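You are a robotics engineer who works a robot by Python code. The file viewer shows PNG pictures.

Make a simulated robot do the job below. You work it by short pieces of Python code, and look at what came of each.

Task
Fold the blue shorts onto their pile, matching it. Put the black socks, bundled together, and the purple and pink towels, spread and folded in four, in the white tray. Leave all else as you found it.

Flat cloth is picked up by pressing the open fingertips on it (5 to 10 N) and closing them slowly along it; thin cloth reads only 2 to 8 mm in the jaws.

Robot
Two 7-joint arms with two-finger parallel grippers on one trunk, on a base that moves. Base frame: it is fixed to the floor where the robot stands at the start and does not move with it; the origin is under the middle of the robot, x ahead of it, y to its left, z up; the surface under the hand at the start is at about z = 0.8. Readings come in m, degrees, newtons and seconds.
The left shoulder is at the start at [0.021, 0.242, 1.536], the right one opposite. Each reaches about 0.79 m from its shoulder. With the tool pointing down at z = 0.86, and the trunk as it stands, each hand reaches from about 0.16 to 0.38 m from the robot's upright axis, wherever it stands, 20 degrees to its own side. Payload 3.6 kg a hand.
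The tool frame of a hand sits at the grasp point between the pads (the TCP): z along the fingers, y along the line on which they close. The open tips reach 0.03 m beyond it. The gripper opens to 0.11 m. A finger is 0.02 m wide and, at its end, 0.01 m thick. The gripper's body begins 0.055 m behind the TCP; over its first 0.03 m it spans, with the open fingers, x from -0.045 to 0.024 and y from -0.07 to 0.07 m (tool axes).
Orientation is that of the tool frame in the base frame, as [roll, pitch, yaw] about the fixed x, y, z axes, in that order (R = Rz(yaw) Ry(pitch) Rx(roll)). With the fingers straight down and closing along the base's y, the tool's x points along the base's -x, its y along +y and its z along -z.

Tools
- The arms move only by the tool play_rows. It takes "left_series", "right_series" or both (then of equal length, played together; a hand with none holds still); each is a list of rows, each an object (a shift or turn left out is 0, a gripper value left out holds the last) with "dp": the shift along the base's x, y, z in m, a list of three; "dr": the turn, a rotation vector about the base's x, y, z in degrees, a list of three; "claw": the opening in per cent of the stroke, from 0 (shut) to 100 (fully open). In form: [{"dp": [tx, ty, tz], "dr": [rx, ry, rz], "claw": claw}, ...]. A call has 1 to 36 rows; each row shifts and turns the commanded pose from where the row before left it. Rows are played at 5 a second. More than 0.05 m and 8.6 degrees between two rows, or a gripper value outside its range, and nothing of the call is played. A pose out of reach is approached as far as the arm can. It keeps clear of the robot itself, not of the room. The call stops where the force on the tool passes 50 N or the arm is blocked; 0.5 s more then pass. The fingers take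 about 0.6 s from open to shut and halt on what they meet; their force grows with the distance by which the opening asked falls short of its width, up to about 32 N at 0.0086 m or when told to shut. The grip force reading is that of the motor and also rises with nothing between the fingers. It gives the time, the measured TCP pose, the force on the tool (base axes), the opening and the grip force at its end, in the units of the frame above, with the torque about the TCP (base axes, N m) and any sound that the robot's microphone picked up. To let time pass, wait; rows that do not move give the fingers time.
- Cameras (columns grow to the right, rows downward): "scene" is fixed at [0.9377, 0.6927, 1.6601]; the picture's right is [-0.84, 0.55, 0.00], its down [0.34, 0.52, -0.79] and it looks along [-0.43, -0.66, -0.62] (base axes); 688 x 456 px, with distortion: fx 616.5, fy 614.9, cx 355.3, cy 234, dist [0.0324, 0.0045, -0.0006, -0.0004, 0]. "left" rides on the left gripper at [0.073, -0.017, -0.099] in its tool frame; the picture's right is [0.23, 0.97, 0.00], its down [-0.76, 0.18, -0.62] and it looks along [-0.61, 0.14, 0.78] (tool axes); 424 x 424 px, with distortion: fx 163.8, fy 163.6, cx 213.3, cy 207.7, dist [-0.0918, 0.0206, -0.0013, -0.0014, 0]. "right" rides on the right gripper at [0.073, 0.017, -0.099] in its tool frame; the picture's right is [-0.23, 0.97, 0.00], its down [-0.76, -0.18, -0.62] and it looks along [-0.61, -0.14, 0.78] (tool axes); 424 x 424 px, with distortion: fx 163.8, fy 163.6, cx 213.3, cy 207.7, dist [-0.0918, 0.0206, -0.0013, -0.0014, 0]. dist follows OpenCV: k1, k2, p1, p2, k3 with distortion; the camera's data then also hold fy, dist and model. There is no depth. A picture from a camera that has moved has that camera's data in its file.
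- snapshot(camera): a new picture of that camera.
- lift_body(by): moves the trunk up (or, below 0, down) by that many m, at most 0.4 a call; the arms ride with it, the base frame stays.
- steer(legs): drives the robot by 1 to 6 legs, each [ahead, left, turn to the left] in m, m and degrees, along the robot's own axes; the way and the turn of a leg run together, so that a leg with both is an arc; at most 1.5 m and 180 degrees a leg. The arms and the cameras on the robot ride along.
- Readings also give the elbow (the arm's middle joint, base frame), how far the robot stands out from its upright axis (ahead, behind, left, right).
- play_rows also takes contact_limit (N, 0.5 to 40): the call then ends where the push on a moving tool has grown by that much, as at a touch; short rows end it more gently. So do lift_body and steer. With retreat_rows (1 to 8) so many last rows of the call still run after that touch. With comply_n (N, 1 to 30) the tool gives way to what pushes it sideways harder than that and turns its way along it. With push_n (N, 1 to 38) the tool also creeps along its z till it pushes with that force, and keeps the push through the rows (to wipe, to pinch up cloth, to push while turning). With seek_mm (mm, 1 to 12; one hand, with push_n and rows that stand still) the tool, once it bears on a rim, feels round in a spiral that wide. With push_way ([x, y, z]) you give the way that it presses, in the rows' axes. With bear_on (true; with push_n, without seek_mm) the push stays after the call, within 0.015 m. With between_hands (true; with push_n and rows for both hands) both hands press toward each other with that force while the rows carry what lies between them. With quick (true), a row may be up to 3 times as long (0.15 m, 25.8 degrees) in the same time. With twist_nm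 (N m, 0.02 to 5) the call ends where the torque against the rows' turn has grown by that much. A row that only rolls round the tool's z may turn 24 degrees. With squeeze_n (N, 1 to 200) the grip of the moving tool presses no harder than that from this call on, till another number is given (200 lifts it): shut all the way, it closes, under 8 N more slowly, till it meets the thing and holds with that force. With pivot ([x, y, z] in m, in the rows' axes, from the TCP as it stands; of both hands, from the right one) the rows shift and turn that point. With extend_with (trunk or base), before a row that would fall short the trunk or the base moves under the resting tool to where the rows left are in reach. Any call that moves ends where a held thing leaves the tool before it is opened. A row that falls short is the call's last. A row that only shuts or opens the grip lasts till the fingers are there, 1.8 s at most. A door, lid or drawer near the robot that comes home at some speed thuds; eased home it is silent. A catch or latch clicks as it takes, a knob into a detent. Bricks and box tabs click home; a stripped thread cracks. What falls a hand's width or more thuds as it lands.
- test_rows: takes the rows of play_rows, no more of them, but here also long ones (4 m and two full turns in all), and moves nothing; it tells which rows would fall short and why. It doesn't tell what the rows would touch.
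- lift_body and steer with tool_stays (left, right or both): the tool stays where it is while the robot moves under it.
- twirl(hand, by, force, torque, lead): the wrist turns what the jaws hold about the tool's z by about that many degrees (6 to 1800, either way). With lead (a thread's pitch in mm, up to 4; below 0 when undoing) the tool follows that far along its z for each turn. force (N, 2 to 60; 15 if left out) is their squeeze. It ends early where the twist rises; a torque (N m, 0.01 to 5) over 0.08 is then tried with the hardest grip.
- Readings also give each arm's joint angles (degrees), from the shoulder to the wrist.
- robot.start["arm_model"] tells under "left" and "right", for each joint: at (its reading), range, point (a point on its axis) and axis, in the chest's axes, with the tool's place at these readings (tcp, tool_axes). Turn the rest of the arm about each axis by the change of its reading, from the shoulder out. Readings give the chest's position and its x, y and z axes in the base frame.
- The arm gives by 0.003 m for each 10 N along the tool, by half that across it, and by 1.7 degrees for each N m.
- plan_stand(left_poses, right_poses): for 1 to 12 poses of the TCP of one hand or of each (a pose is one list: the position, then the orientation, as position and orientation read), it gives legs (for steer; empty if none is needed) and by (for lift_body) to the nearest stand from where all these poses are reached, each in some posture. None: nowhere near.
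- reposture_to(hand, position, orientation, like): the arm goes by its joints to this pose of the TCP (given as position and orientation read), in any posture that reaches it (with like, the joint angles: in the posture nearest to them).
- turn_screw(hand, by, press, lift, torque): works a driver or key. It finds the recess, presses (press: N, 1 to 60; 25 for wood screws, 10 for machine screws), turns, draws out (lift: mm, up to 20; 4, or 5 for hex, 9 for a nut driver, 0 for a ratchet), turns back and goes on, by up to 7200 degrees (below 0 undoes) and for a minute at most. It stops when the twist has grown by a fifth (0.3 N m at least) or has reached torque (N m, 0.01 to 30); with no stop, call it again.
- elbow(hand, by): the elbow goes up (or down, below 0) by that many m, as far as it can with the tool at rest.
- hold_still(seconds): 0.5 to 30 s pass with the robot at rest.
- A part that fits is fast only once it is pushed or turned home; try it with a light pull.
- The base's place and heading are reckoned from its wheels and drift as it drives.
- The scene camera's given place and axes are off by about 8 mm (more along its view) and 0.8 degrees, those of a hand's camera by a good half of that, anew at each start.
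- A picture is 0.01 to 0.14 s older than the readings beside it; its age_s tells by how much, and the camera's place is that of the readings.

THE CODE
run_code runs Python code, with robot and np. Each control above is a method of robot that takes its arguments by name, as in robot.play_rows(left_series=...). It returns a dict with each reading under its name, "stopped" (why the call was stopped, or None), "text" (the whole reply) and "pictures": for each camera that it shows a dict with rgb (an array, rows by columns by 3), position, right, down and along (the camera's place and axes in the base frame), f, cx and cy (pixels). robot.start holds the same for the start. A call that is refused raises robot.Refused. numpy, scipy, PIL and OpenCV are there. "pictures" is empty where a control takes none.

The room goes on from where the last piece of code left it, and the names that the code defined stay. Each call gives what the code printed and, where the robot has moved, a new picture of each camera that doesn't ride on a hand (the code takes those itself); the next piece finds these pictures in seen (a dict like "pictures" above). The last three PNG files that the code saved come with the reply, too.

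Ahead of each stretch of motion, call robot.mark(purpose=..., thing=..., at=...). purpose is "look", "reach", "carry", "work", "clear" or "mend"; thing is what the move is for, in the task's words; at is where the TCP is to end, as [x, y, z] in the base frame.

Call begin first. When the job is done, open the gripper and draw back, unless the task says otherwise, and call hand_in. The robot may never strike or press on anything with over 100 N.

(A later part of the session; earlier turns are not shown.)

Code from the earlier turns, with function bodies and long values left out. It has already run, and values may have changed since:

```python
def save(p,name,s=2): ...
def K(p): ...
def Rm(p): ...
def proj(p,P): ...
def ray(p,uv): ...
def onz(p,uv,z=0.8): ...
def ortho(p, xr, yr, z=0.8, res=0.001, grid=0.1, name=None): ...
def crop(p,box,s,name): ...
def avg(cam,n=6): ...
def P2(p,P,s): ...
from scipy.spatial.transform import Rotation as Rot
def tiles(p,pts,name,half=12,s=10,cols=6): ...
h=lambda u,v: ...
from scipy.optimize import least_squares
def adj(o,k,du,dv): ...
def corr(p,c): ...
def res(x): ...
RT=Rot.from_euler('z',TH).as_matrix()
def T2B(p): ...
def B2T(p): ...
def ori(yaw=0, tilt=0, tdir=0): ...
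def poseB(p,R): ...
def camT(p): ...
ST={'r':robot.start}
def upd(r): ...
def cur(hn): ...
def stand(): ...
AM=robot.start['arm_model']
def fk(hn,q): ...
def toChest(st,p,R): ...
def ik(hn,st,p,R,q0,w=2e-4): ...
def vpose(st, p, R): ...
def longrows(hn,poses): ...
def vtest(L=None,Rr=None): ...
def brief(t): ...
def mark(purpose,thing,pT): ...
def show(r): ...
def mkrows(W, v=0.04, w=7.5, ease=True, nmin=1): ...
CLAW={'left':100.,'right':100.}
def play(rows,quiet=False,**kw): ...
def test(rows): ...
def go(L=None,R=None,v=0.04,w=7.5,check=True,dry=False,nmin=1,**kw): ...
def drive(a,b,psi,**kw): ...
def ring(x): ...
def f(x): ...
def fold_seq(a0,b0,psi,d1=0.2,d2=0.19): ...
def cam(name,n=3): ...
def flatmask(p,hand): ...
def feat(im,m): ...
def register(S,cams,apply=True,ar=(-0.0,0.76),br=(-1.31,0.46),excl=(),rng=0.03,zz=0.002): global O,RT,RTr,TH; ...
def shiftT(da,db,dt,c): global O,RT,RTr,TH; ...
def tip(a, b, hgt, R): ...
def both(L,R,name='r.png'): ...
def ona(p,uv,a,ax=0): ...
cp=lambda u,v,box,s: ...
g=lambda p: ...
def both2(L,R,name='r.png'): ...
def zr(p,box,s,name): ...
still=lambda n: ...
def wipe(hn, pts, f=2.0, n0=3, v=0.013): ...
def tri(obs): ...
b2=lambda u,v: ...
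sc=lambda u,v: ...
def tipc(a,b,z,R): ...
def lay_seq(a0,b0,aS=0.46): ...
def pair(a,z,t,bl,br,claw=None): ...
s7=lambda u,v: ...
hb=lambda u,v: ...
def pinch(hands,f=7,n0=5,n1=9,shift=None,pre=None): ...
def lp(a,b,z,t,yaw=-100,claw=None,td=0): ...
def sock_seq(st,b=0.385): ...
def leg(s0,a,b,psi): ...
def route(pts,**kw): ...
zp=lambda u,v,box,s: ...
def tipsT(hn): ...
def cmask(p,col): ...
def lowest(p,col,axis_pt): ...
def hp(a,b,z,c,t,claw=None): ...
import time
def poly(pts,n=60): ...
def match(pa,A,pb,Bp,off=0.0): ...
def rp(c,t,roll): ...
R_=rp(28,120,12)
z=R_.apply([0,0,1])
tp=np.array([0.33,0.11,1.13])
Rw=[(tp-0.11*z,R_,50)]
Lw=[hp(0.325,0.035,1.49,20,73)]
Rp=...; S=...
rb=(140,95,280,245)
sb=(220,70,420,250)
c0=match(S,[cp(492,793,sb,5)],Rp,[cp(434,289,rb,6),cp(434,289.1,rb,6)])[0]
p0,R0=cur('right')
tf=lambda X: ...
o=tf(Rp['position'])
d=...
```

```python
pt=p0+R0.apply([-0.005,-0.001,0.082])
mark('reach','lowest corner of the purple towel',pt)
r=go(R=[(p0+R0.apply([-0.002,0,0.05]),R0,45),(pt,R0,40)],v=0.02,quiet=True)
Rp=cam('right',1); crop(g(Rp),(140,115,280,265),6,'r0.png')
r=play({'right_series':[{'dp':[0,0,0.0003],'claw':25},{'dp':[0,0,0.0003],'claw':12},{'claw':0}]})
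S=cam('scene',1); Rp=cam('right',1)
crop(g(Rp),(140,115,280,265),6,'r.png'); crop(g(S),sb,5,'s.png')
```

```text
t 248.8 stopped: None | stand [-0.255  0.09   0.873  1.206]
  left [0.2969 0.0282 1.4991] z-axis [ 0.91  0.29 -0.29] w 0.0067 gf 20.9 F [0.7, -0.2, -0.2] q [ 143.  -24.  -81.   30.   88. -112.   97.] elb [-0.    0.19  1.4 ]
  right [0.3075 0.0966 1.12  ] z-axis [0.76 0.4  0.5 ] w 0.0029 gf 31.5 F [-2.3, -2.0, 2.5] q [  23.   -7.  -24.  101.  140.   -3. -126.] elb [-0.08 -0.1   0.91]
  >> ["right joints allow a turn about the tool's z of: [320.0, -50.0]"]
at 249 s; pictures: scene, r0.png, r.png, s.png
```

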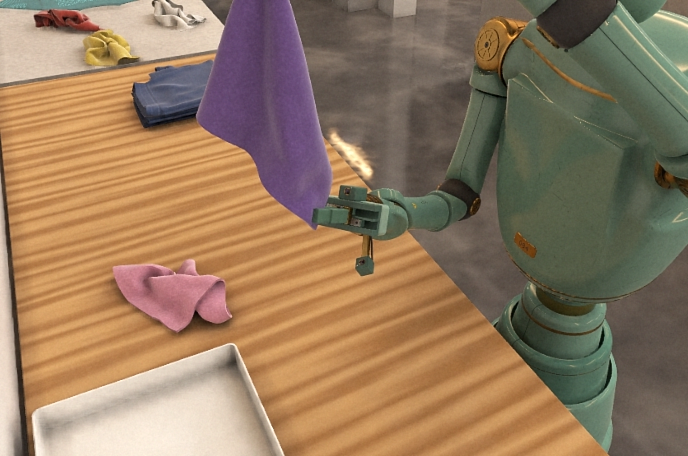

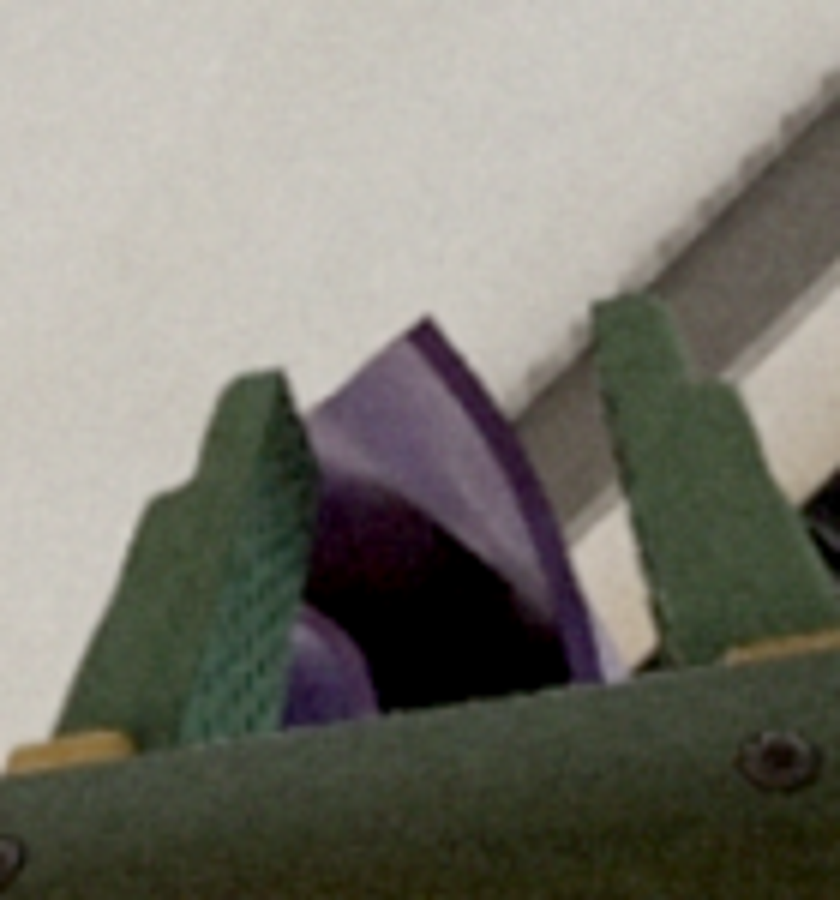

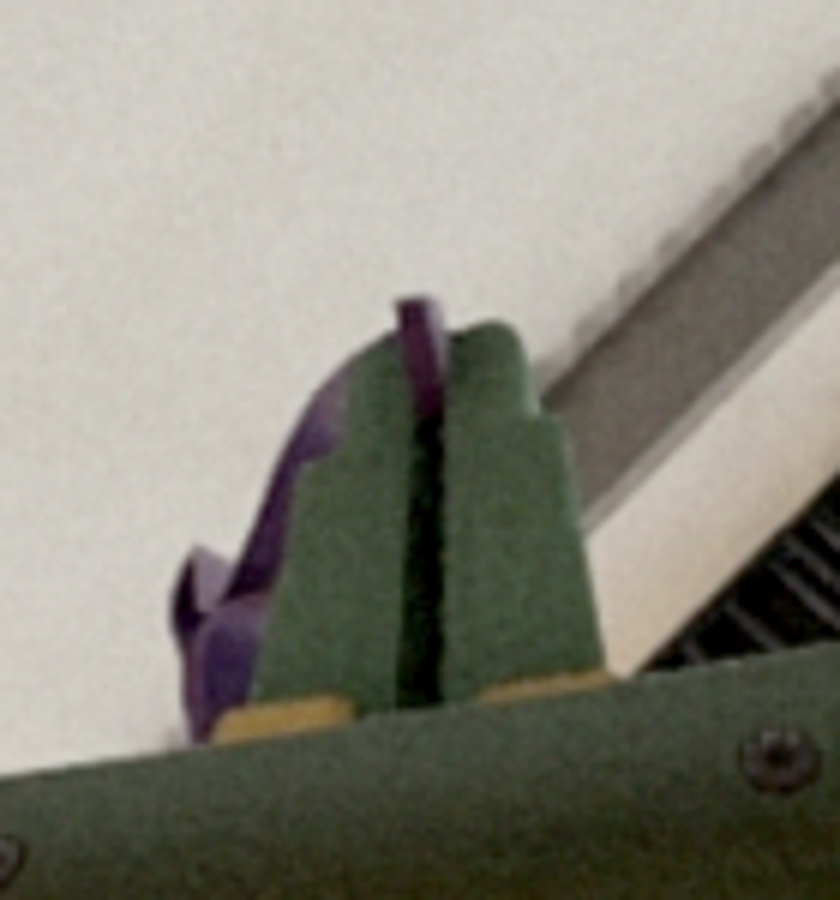

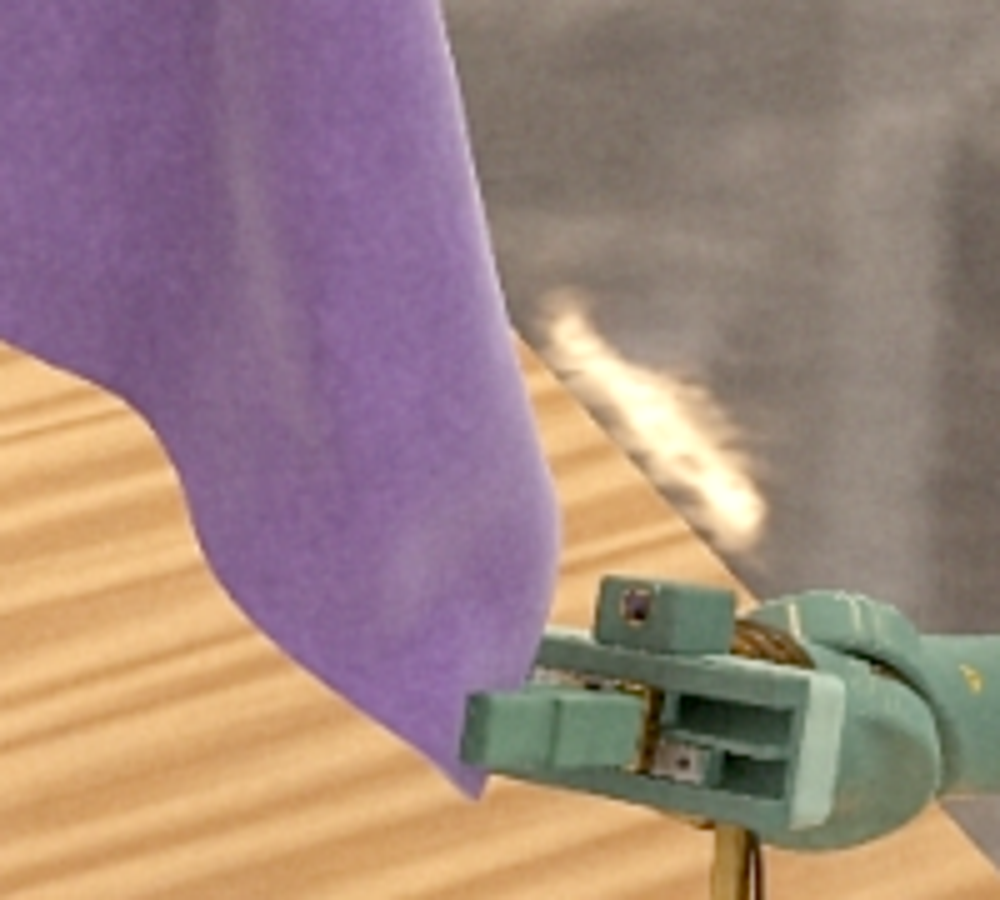

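```python
def wp(a,b,z,R_,claw=None): return (tipc(a,b,z,R_),R_,claw)
for zt,R3 in ((1.26,ori(90,40,10)),(1.26,ori(80,40,20)),(1.24,ori(90,30,10))):
    Rw=[wp(0.33,0.06,1.17,rp(40,95,10)),wp(0.32,0.02,1.22,ori(60,65,35)),wp(0.30,0.0,zt,R3)]
    go(R=Rw,dry=True)
Lw=[hp(0.34,0.22,1.42,-10,75),hp(0.34,0.31,1.25,-40,78),hp(0.32,0.25,1.05,-65,80)]
go(L=Lw,dry=True)
go(L=Lw,R=Rw,dry=True)
```

```text
18 rows: r row 10, 11, 12, 13, 14, 15, 16, 17 (1 is at the shoulder) 0.011/8.0
16 rows: r row 10, 11, 12, 13, 14, 15, 16 (1 is at the shoulder) 0.011/7.0
18 rows: r row 9, 10, 11, 12, 13, 14, 15, 16, 17 (1 is at the shoulder) 0.004/3.0
17 rows: every row is in reach
20 rows: r row 11, 12, 13, 14, 15, 16, 17, 18, 19 (1 is at the shoulder) 0.006/4.0
at 249 s; pictures: scene
```

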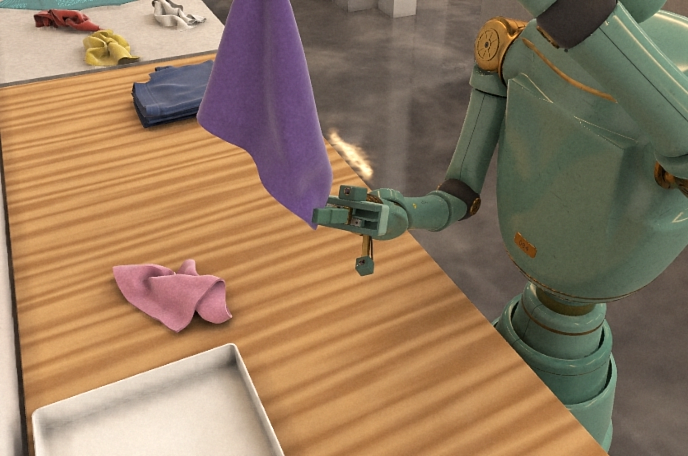

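```python
def tt(L=None,R=None,v=0.04,w=7.5):
    W={}
    if L: W['left']=L
    if R: W['right']=R
    return test(mkrows(W,v,w))
print(tt(R=Rw))
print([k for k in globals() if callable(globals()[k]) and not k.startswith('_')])
```

```text
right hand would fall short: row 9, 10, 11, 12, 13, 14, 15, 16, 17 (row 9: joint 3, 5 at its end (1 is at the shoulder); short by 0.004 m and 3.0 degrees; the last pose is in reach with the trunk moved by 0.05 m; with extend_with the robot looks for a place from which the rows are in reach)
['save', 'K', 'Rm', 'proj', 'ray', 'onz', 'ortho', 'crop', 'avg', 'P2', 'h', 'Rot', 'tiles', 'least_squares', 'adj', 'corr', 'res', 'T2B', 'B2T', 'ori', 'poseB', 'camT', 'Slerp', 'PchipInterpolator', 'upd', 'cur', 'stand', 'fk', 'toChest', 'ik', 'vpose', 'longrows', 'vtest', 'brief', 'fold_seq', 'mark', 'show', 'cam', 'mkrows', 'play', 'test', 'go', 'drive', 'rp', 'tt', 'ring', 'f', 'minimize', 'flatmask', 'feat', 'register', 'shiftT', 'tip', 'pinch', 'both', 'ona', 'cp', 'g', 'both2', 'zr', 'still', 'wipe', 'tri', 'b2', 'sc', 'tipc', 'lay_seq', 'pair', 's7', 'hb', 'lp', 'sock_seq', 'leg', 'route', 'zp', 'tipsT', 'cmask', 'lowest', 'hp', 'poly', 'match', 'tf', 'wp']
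at 249 s; pictures: scene
```

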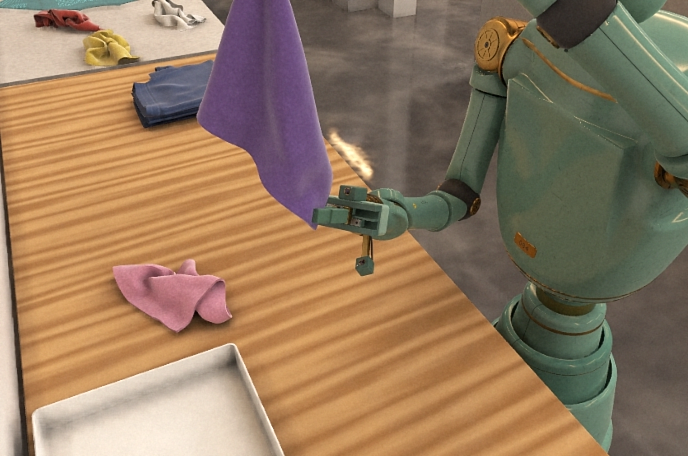

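```python
def chestT():
    r=ST['r']; pc=B2T(np.array(r['chest position'])); A=np.array(r['chest axes'],float); return pc, RT.T@A.T
def fkT(hn,q):
    pc,A=chestT(); t,M,pts=fk(hn,q); return pc+A@t, Rot.from_matrix(A@M), pc+pts@A.T
print(fkT('right',ST['r']['right_joint angles'])[0],cur('right')[0],(fkT('right',ST['r']['right_joint angles'])[1]*cur('right')[1].inv()).magnitude())
def ikT(hn,p,R_,q0,w=2e-3):
    rg=np.array(AM[hn]['range']); q0=np.clip(np.array(q0,float),rg[:,0]+1,rg[:,1]-1)
    def f(q):
        t,M,_=fkT(hn,q); return np.r_[t-p,0.2*(M*R_.inv()).as_rotvec(),w*np.radians(q-q0)]
    s=least_squares(f,q0,bounds=(rg[:,0],rg[:,1]),max_nfev=80); return s.x.round(),round(np.linalg.norm(s.fun[:6]),4),fkT(hn,s.x)[2][3].round(2)
for nm,w_ in (('hang',wp(0.30,0,1.26,ori(90,40,10))),('hang2',wp(0.28,0,1.26,ori(70,60,60))),('stretch',wp(0.33,-0.1,1.15,ori(90,45,0))),('end',wp(0.13,-0.1,0.82,ori(90,45,0)))):
    for q0 in ([38,47,-3,110,125,-86,9],[38,47,-3,110,-110,86,-20],[38,47,-3,110,125,86,-160],[38,47,-3,110,125,86,160]):
        print(nm,ikT('right',w_[0],w_[1],q0))
```

```text
[0.3073 0.0964 1.1203] [0.3075 0.0966 1.12  ] 0.0010786607524823277
hang (array([ 104.,   23.,  -54.,  100.,  117., -138.,   27.]), np.float64(0.0001), array([ 0.11, -0.25,  1.25]))
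hang (array([ 105.,   25.,  -57.,  100., -164.,  134.,  105.]), np.float64(0.0001), array([ 0.1 , -0.25,  1.26]))
hang (array([ 126.,   38., -115.,  134.,  164.,   93., -172.]), np.float64(0.1769), array([ 0.05, -0.32,  1.32]))
hang (array([ 96.,  17., -43., 100., 164., 159.,  79.]), np.float64(0.0001), array([ 0.12, -0.22,  1.22]))
hang2 (array([  78.,   32.,  -26.,  106.,  114., -102.,   23.]), np.float64(0.0), array([ 0.08, -0.3 ,  1.14]))
hang2 (array([  72.,   12.,   -6.,  106., -164.,  135.,  115.]), np.float64(0.0001), array([ 0.1 , -0.21,  1.1 ]))
hang2 (array([  72.,   31.,  -50.,  137.,  164.,  102., -172.]), np.float64(0.1648), array([ 0.08, -0.29,  1.1 ]))
hang2 (array([ 71.,   0.,   3., 106., 164., 161.,  87.]), np.float64(0.0001), array([ 0.11, -0.15,  1.09]))
stretch (array([  75.,   33.,  -41.,  114.,   92., -135.,   10.]), np.float64(0.0), array([ 0.08, -0.3 ,  1.12]))
stretch (array([  92.,   44.,  -64.,  114., -164.,  114.,  114.]), np.float64(0.0002), array([ 0.06, -0.34,  1.19]))
stretch (array([ 139.,   42., -147.,  131.,  164.,   70., -159.]), np.float64(0.12), array([ 0.01, -0.34,  1.35]))
stretch (array([ 73.,  30., -37., 114., 164., 140.,  82.]), np.float64(0.0001), array([ 0.08, -0.29,  1.11]))
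end (array([  9.,  46., -52., 135.,  14., -92.,   5.]), np.float64(0.0001), array([-0.16, -0.36,  0.97]))
end (array([ -28.,  -23.,   12.,  131., -164.,   52.,   32.]), np.float64(0.0591), array([-0.33, -0.03,  0.95]))
end (array([  89.,   36., -143.,  135.,  146.,  104., -172.]), np.float64(0.0001), array([ 0.07, -0.32,  1.14]))
end (array([  8.,  45., -51., 135., 139.,  92., 129.]), np.float64(0.0), array([-0.16, -0.35,  0.97]))
at 249 s; pictures: none, as the robot has not moved
```

```python
def jpath(hn,qs,n=4):
    q0=np.array(ST['r'][hn+'_joint angles']); out=[]
    for q1 in qs:
        for u in np.linspace(0,1,n+1)[1:]:
            p,R_,pts=fkT(hn,q0+(np.array(q1)-q0)*u); out.append((p,R_,None))
        q0=np.array(q1)
    return out
w_=wp(0.29,0.0,1.255,ori(85,45,25)); q1=ikT('right',w_[0],w_[1],[38,47,-3,110,125,-86,9])[0]; print(q1)
Rw=jpath('right',[q1],4); Rw[-1]=w_
for p,R_,_ in Rw: print((p+R_.apply([0,0,.03])).round(3),R_.apply([0,0,1]).round(2),R_.apply([-1,0,0]).round(2))
Lw=[hp(0.335,0.19,1.46,0,75),hp(0.34,0.31,1.36,-25,76),hp(0.335,0.32,1.19,-48,78),hp(0.32,0.24,1.04,-65,80)]
print([round(np.linalg.norm(a[0]+a[1].apply([0,0,.03])-b[0]-b[1].apply([0,0,.03])),3) for a,b in zip(Lw,Rw)])
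print(tt(L=Lw,R=Rw))
```

```text
[  94.   27.  -44.  108.  111. -129.   27.]
[0.23  0.169 1.262] [0.15 0.75 0.64] [-0.45 -0.52  0.72]
[0.157 0.197 1.243] [-0.22  0.97  0.1 ] [-0.48 -0.2   0.85]
[0.198 0.143 1.196] [ 0.04  0.83 -0.56] [-0.5  0.5  0.7]
[0.29  0.    1.255] [ 0.64  0.3  -0.71] [-0.05  0.93  0.35]
[np.float64(0.225), np.float64(0.244), np.float64(0.224), np.float64(0.324)]
every row is in reach
at 249 s; pictures: scene
```

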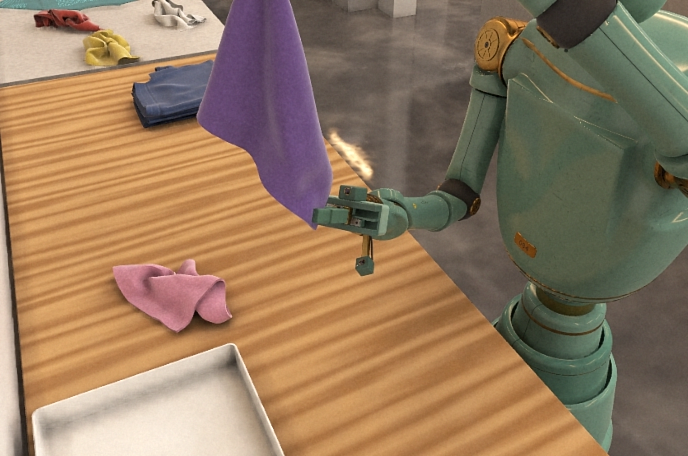

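```python
Lw=[hp(0.34,0.22,1.42,-10,75),hp(0.34,0.32,1.25,-40,78),hp(0.32,0.24,1.04,-65,80)]
for r1,r2 in ((rp(55,100,5),ori(70,68,58)),(rp(62,105,5),ori(72,70,62)),(rp(70,105,5),ori(78,70,66))):
    Rw=[wp(0.29,0.11,1.18,r1),wp(0.275,0.065,1.22,r2),wp(0.29,0.0,1.255,ori(85,45,25))]
    print([round(np.linalg.norm(a[0]+a[1].apply([0,0,.03])-b[0]-b[1].apply([0,0,.03])),3) for a,b in zip(Lw,Rw)])
    print(tt(L=Lw,R=Rw))
```

```text
[np.float64(0.269), np.float64(0.265), np.float64(0.324)]
every row is in reach
[np.float64(0.269), np.float64(0.265), np.float64(0.324)]
every row is in reach
[np.float64(0.269), np.float64(0.265), np.float64(0.324)]
every row is in reach
at 249 s; pictures: scene
```

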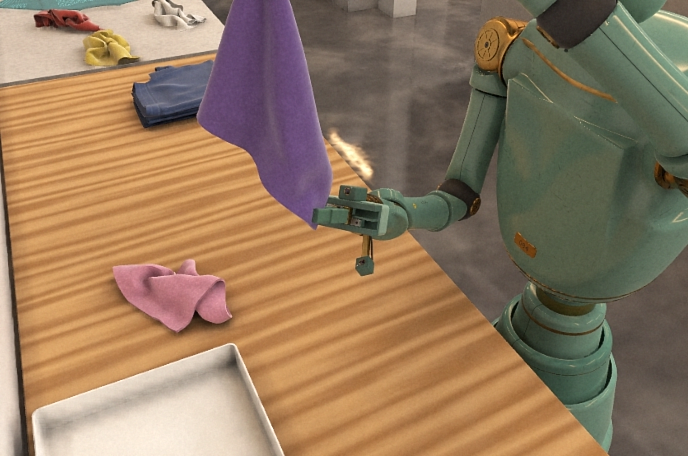

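```python
Lw=[hp(0.34,0.22,1.42,-10,75),hp(0.34,0.31,1.25,-40,78),hp(0.32,0.19,1.02,-65,78)]
Rw=[wp(0.29,0.11,1.18,rp(60,103,5)),wp(0.275,0.065,1.22,ori(72,70,60)),wp(0.29,0.0,1.255,ori(85,45,25))]
mark('work','purple towel: hand it over to spread it',Rw[-1][0])
r=go(L=Lw,R=Rw,v=0.04,w=7)
S=cam('scene',1); save(g(S),'s0.png',1.5)
```

```text
t 253.7 stopped: None | stand [-0.255  0.09   0.873  1.205]
  left [0.3073 0.2175 1.0261] z-axis [ 0.42 -0.89 -0.21] w 0.0064 gf 21.1 F [0.3, -0.5, 0.3] q [ 55.  46. -54.  96. 128. -36. -49.] elb [-0.01  0.55  1.06]
  right [ 0.2708 -0.0089  1.277 ] z-axis [ 0.64  0.3  -0.71] w 0.0029 gf 32.0 F [-0.4, -0.6, 0.3] q [ 170.   21. -145.  107.  138.  -35.  -19.] elb [-0.07 -0.24  1.48]
  >> ["left joints allow a turn about the tool's z of: [140.0, -250.0]", "right joints allow a turn about the tool's z of: [10.0, -180.0]"]
at 254 s; pictures: scene, s0.png
```

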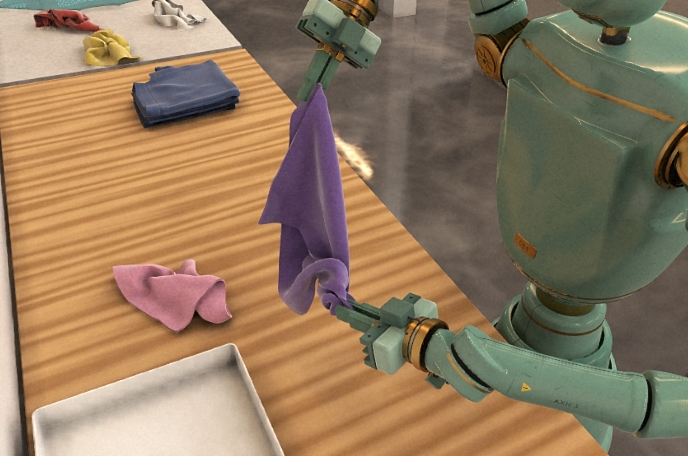

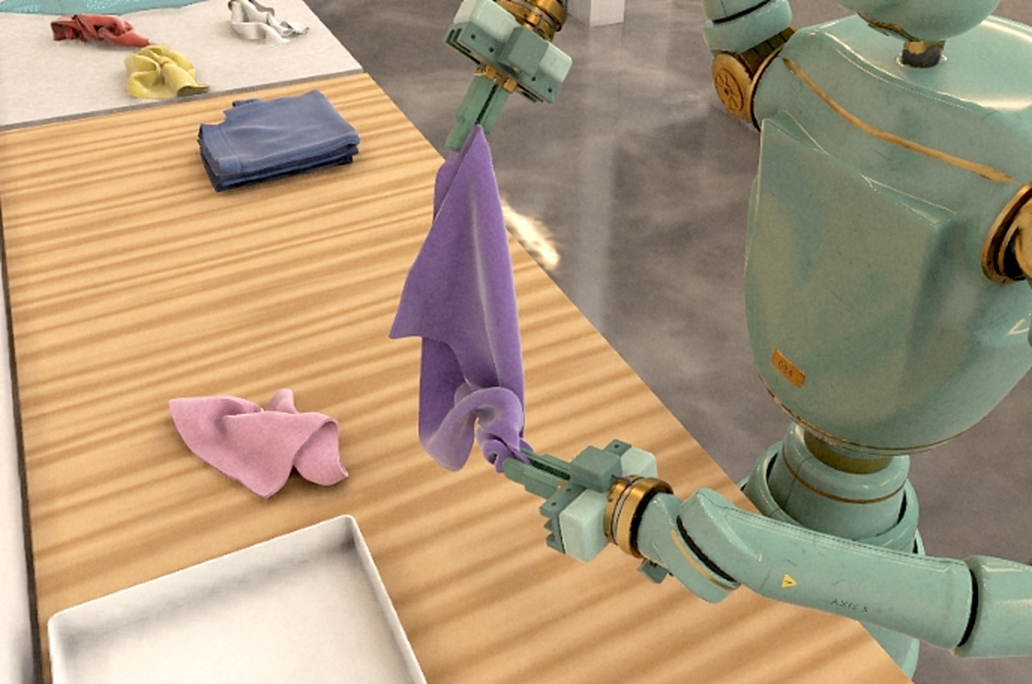

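```python
Lw=[hp(0.318,0.195,1.018,-65,78,35),hp(0.305,0.225,1.012,-67,78,55)]
mark('clear','purple towel: let the far end hang',Lw[-1][0])
r=go(L=Lw,v=0.012,nmin=5)
time.sleep(2.2)
S=cam('scene',1); Lp=cam('left',1); Rp=cam('right',1); save(g(S),'s.png',2); save(g(Lp),'l.png',2); save(g(Rp),'r.png',2)
```

```text
t 255.6 stopped: None | stand [-0.255  0.09   0.873  1.205]
  left [0.2939 0.2516 1.0183] z-axis [ 0.38 -0.9  -0.21] w 0.0612 gf 0.2 F [0.5, -0.7, 0.2] q [ 50.  50. -49.  96. 136. -43. -55.] elb [-0.03  0.56  1.05]
  right [ 0.2709 -0.0089  1.2769] z-axis [ 0.64  0.3  -0.71] w 0.0029 gf 31.9 F [-0.4, -0.7, 0.2] q [ 170.   21. -145.  107.  138.  -35.  -19.] elb [-0.07 -0.24  1.48]
  >> ["left joints allow a turn about the tool's z of: [140.0, -250.0]"]
at 258 s; pictures: scene, s.png, l.png, r.png
```

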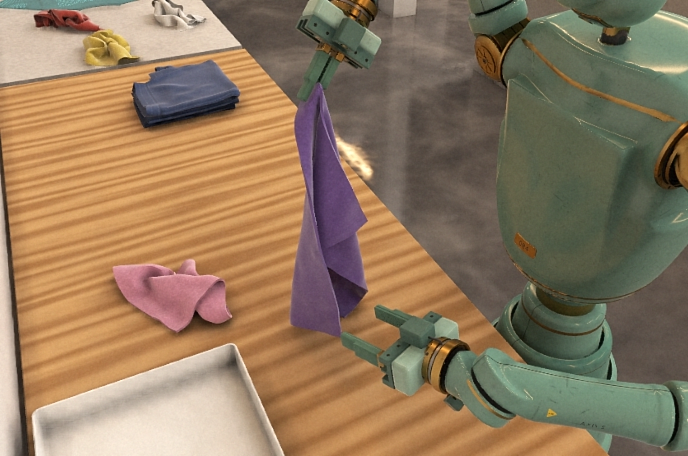

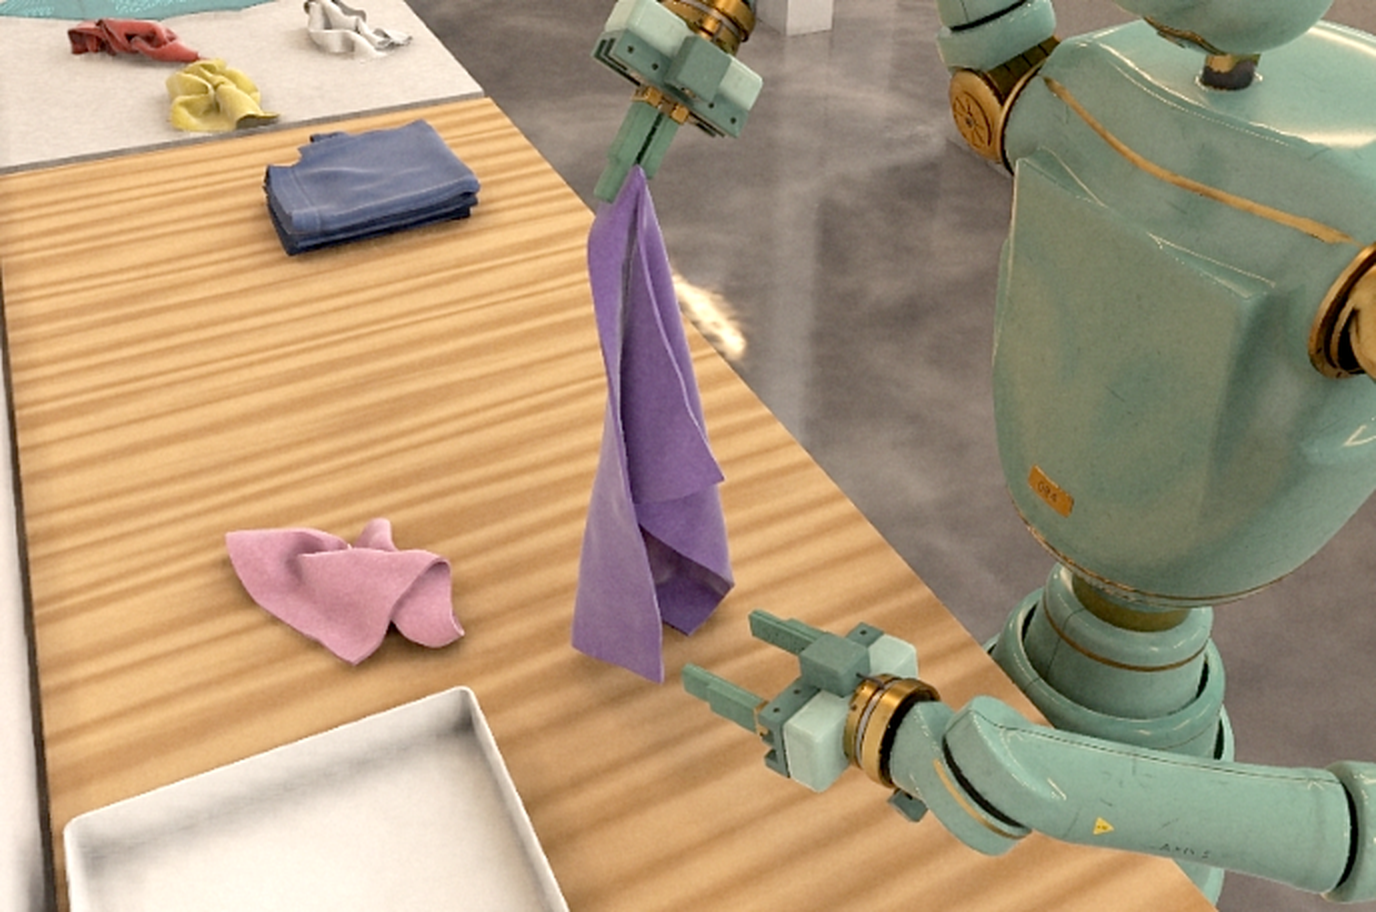

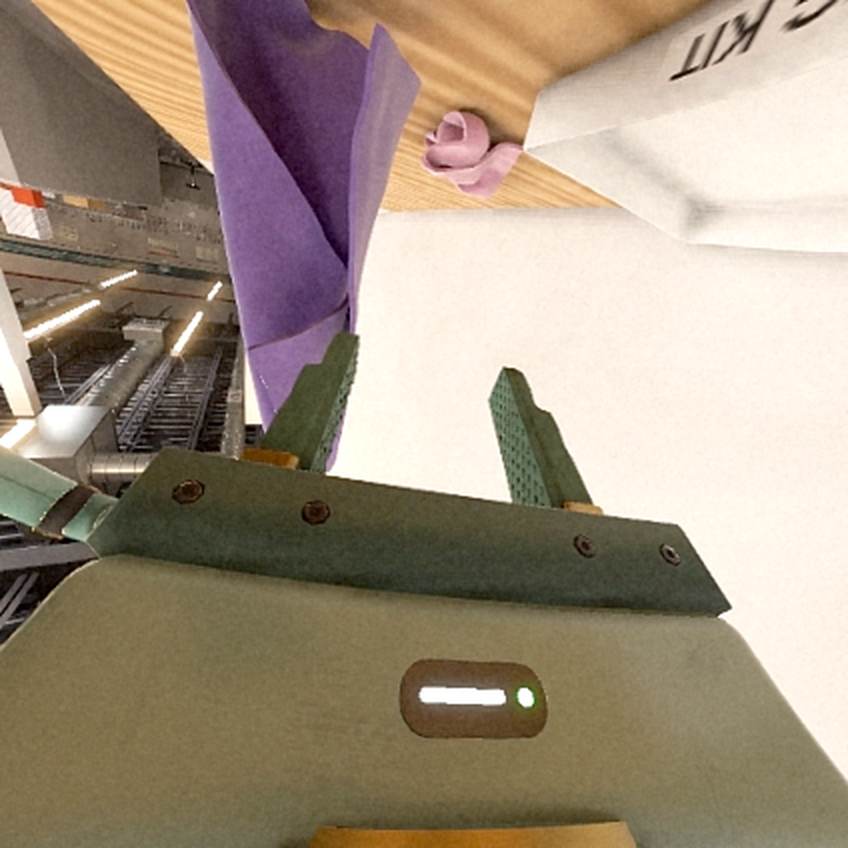

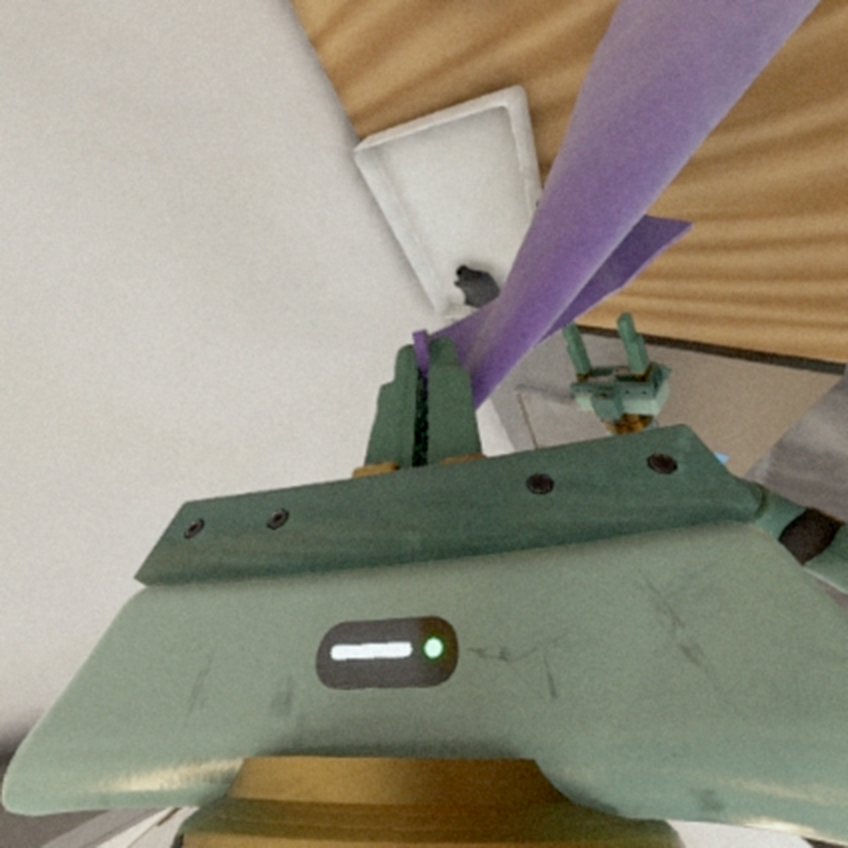

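```python
time.sleep(1.0)
S=cam('scene',2); Lp=cam('left',2); Rp=cam('right',2)
sb=(260,70,400,350); crop(g(S),sb,4,'s.png'); lb=(80,0,240,250); zr(Lp,lb,4.5,'l.png'); crop(g(Rp),(200,40,400,230),5,'r.png')
tr=np.mean(tipsT('right'),0); print(tr)
A_=tri([(S,h(723,481)),(Rp,h(692,224))]); B_=tri([(S,h(662,682)),(Lp,h(378,24))]); B2=tri([(S,h(572,646)),(Lp,h(421,82))])
print(A_,np.linalg.norm(A_[0]-tr),B_,np.linalg.norm(B_[0]-tr),B2)
print(proj(Lp,A_[0])*2, onz(S,[h(690,634)],0.80))
```

```text
[0.29   0.0001 1.2555]
(array([0.2292, 0.085 , 1.0298]), [0.0085, 0.0085]) 0.24868469975151747 (array([0.299 , 0.099 , 0.8438]), [0.0074, 0.0074]) 0.4235487145033248 (array([0.3552, 0.0173, 0.8295]), [0.0016, 0.0016])
[[245.224  316.6174]] [[0.2409 0.0265 0.8   ]]
at 261 s; pictures: s.png, l.png, r.png
```

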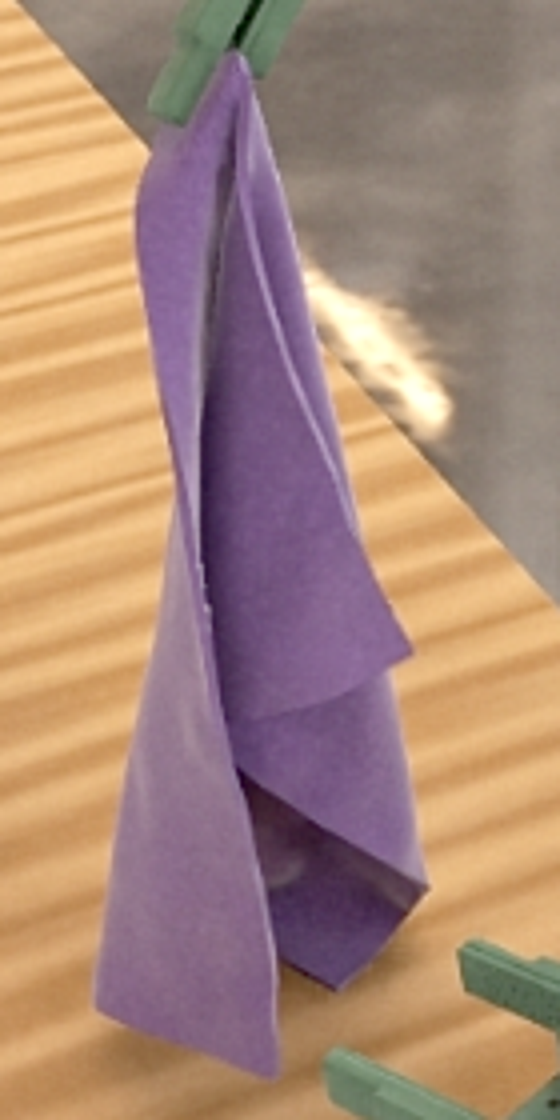

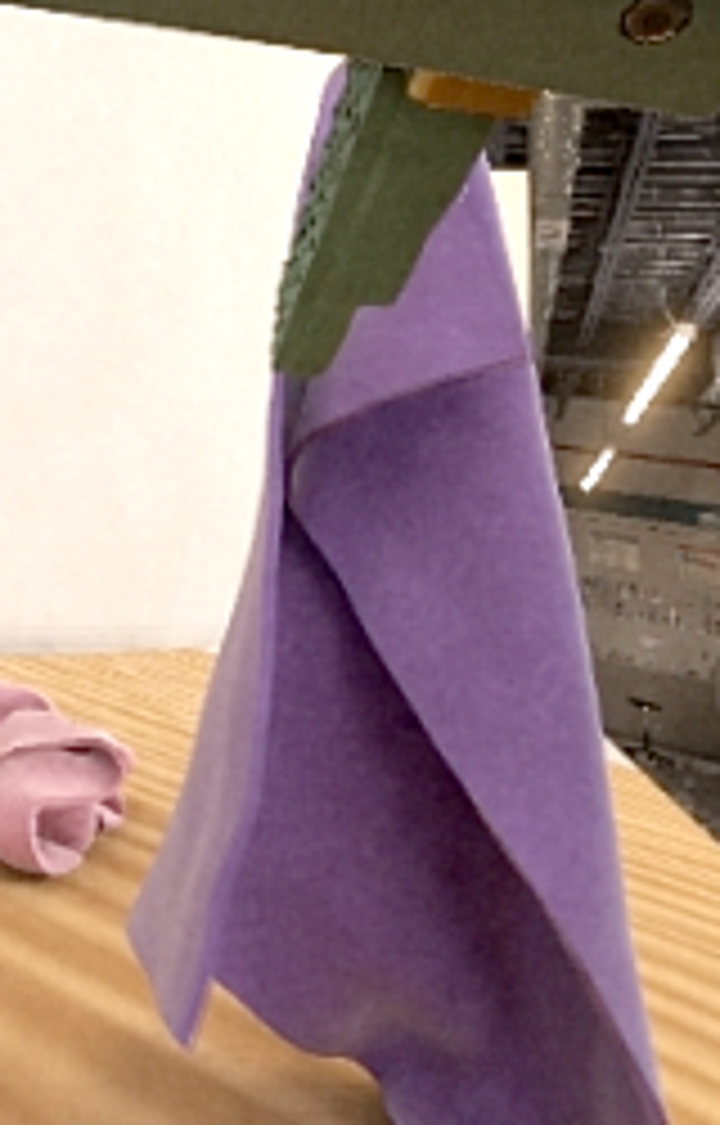

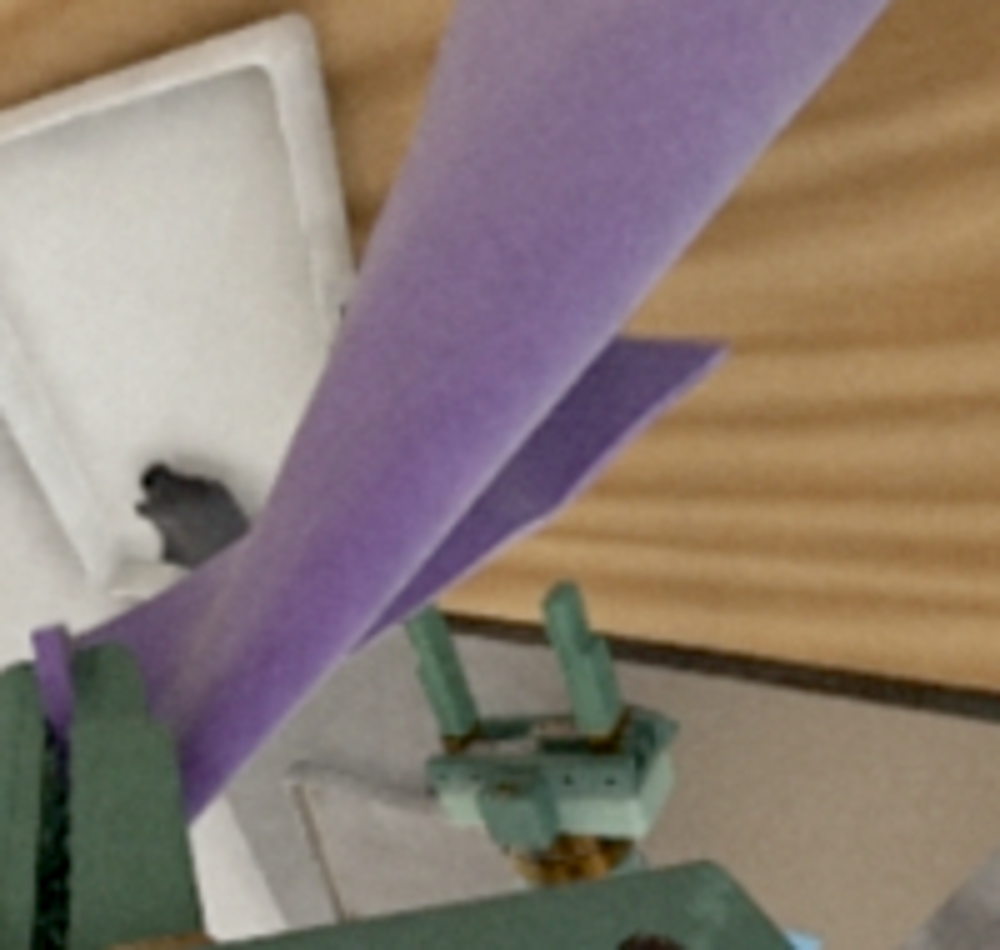

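```python
S=cam('scene',2); L1=cam('left',2); Rp=cam('right',2)
sb=(260,70,400,350); lb=(80,0,240,250)
print('A',tri([(S,cp(412,652,sb,4)),(L1,zp(527,355,lb,4.5)),(Rp,cp(727,345,(200,40,400,230),5))]))
c0=match(S,[cp(277,1078,sb,4)],L1,[zp(190,1048,lb,4.5),zp(190,1048.1,lb,4.5)])[0]; print('B',c0)
for nm,A,Bq in (('up',[(276,1020),(272,950),(255,870)],[(190,1048),(212,965),(240,880),(262,780),(275,600)]),('in',[(230,1062),(170,1040),(97,1012)],[(190,1048),(160,990),(128,930)])):
    for X,e in match(S,[cp(*a,sb,4) for a in A],L1,[zp(*a,lb,4.5) for a in Bq],c0[1]): print(nm,X-c0[0],round(e,4))
print([proj(S,t)*2 for t in tipsT('left')],'seen (755,622),(688,680)')
print(stand(),cur('left')[0],cur('right')[0],CLAW)
save(g(S),'s.png',2); save(g(L1),'l.png',2)
```

```text
A (array([0.2279, 0.0779, 1.044 ]), [0.0062, 0.0058, 0.0064])
B (array([0.3055, 0.1012, 0.8478]), np.float64(0.006530511130919535))
up [-0.0035 -0.0068  0.0283] 0.0065
up [-0.0057 -0.0137  0.0633] 0.0063
up [-0.0013 -0.0182  0.1079] 0.0065
in [ 0.0132 -0.0214 -0.0047] 0.0065
in [ 0.0284 -0.0552 -0.0164] 0.0065
in [ 0.0463 -0.1038 -0.0363] 0.0065
[array([[757.2511, 610.3701]]), array([[693.0375, 664.2819]])] seen (755,622),(688,680)
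(np.float64(-0.25536289505562515), np.float64(0.08970304233688821), np.float64(0.8733436611760999), 1.2054) [0.2939 0.2516 1.0183] [ 0.2709 -0.0089  1.2769] {'left': 55.0, 'right': 0}
at 262 s; pictures: s.png, l.png
```

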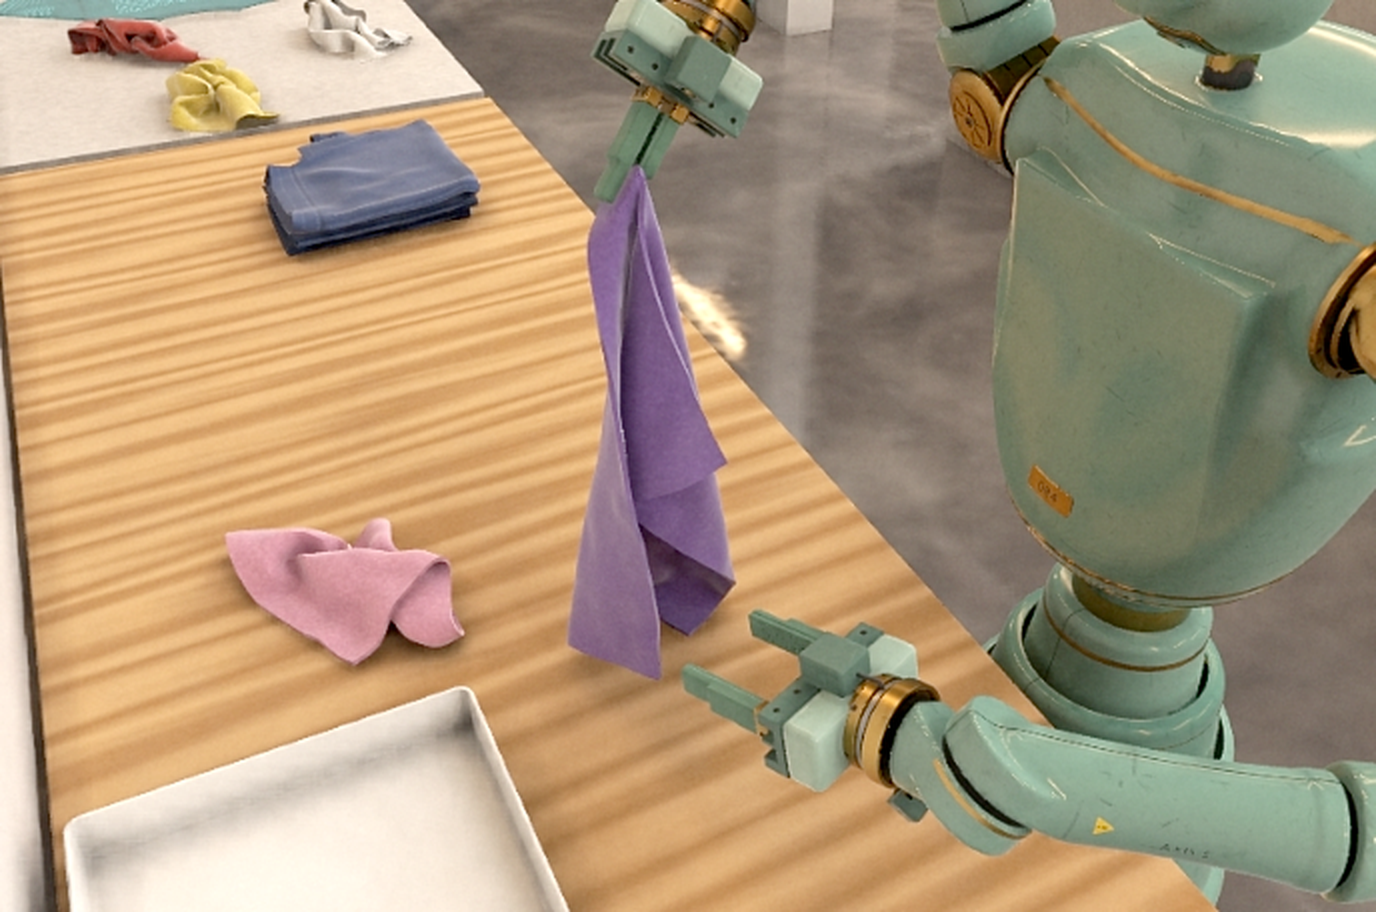

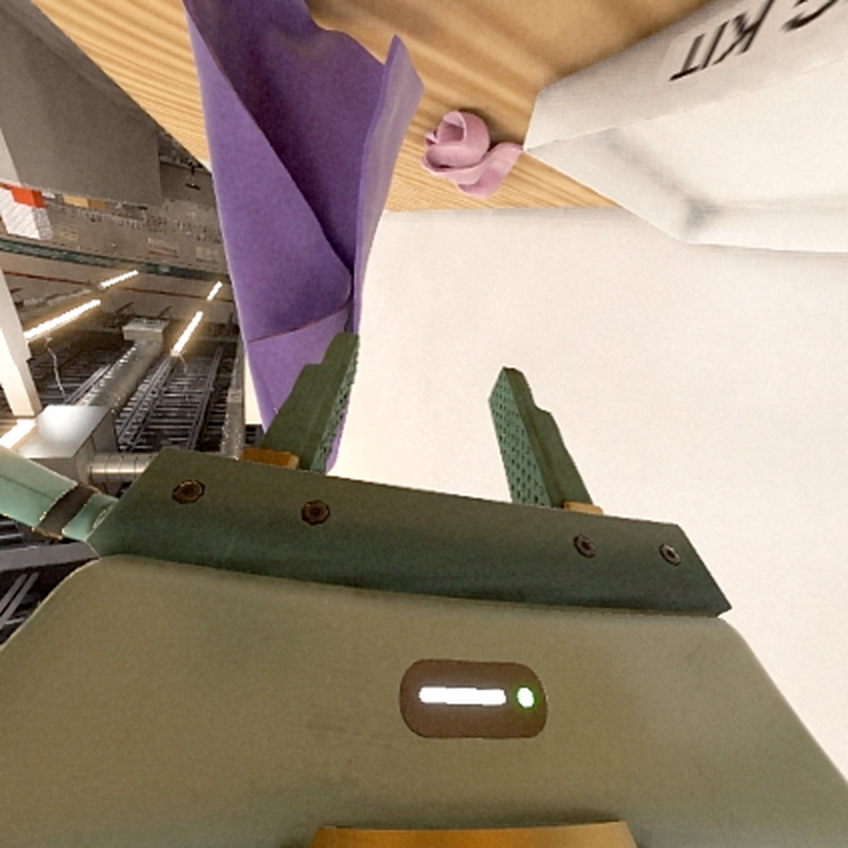

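```python
Bc=np.array([0.306,0.101,0.850]); R_=ori(-62,68,-62); z=R_.apply([0,0,1]); x=R_.apply([1,0,0])
tp=Bc-0.020*x+0.027*z; print(tp)
Lw=[(tp-0.03*z-0.075*z,R_,40)]
mark('reach','second corner of the purple towel',tp-0.03*z)
r=go(L=Lw,v=0.035)
S=cam('scene',2); L2=cam('left',2); lb2=(140,60,290,240); zr(L2,lb2,6,'l.png'); sb2=(260,250,420,390); crop(g(S),sb2,6,'s.png')
```

```text
[0.3213 0.0723 0.8584]
t 263.8 stopped: None | stand [-0.255  0.09   0.873  1.206]
  left [0.2747 0.1585 0.8971] z-axis [ 0.44 -0.82 -0.37] w 0.0452 gf 0.1 F [0.4, -0.1, 0.5] q [ 53.  40. -72.  94. 101. -19. -38.] elb [-0.01  0.52  1.03]
  right [ 0.2709 -0.0089  1.2768] z-axis [ 0.64  0.3  -0.71] w 0.0029 gf 32.3 F [-0.4, -1.0, 0.4] q [ 170.   20. -145.  107.  137.  -35.  -19.] elb [-0.07 -0.24  1.48]
  >> ["left joints allow a turn about the tool's z of: [140.0, -260.0]"]
at 264 s; pictures: scene, l.png, s.png
```

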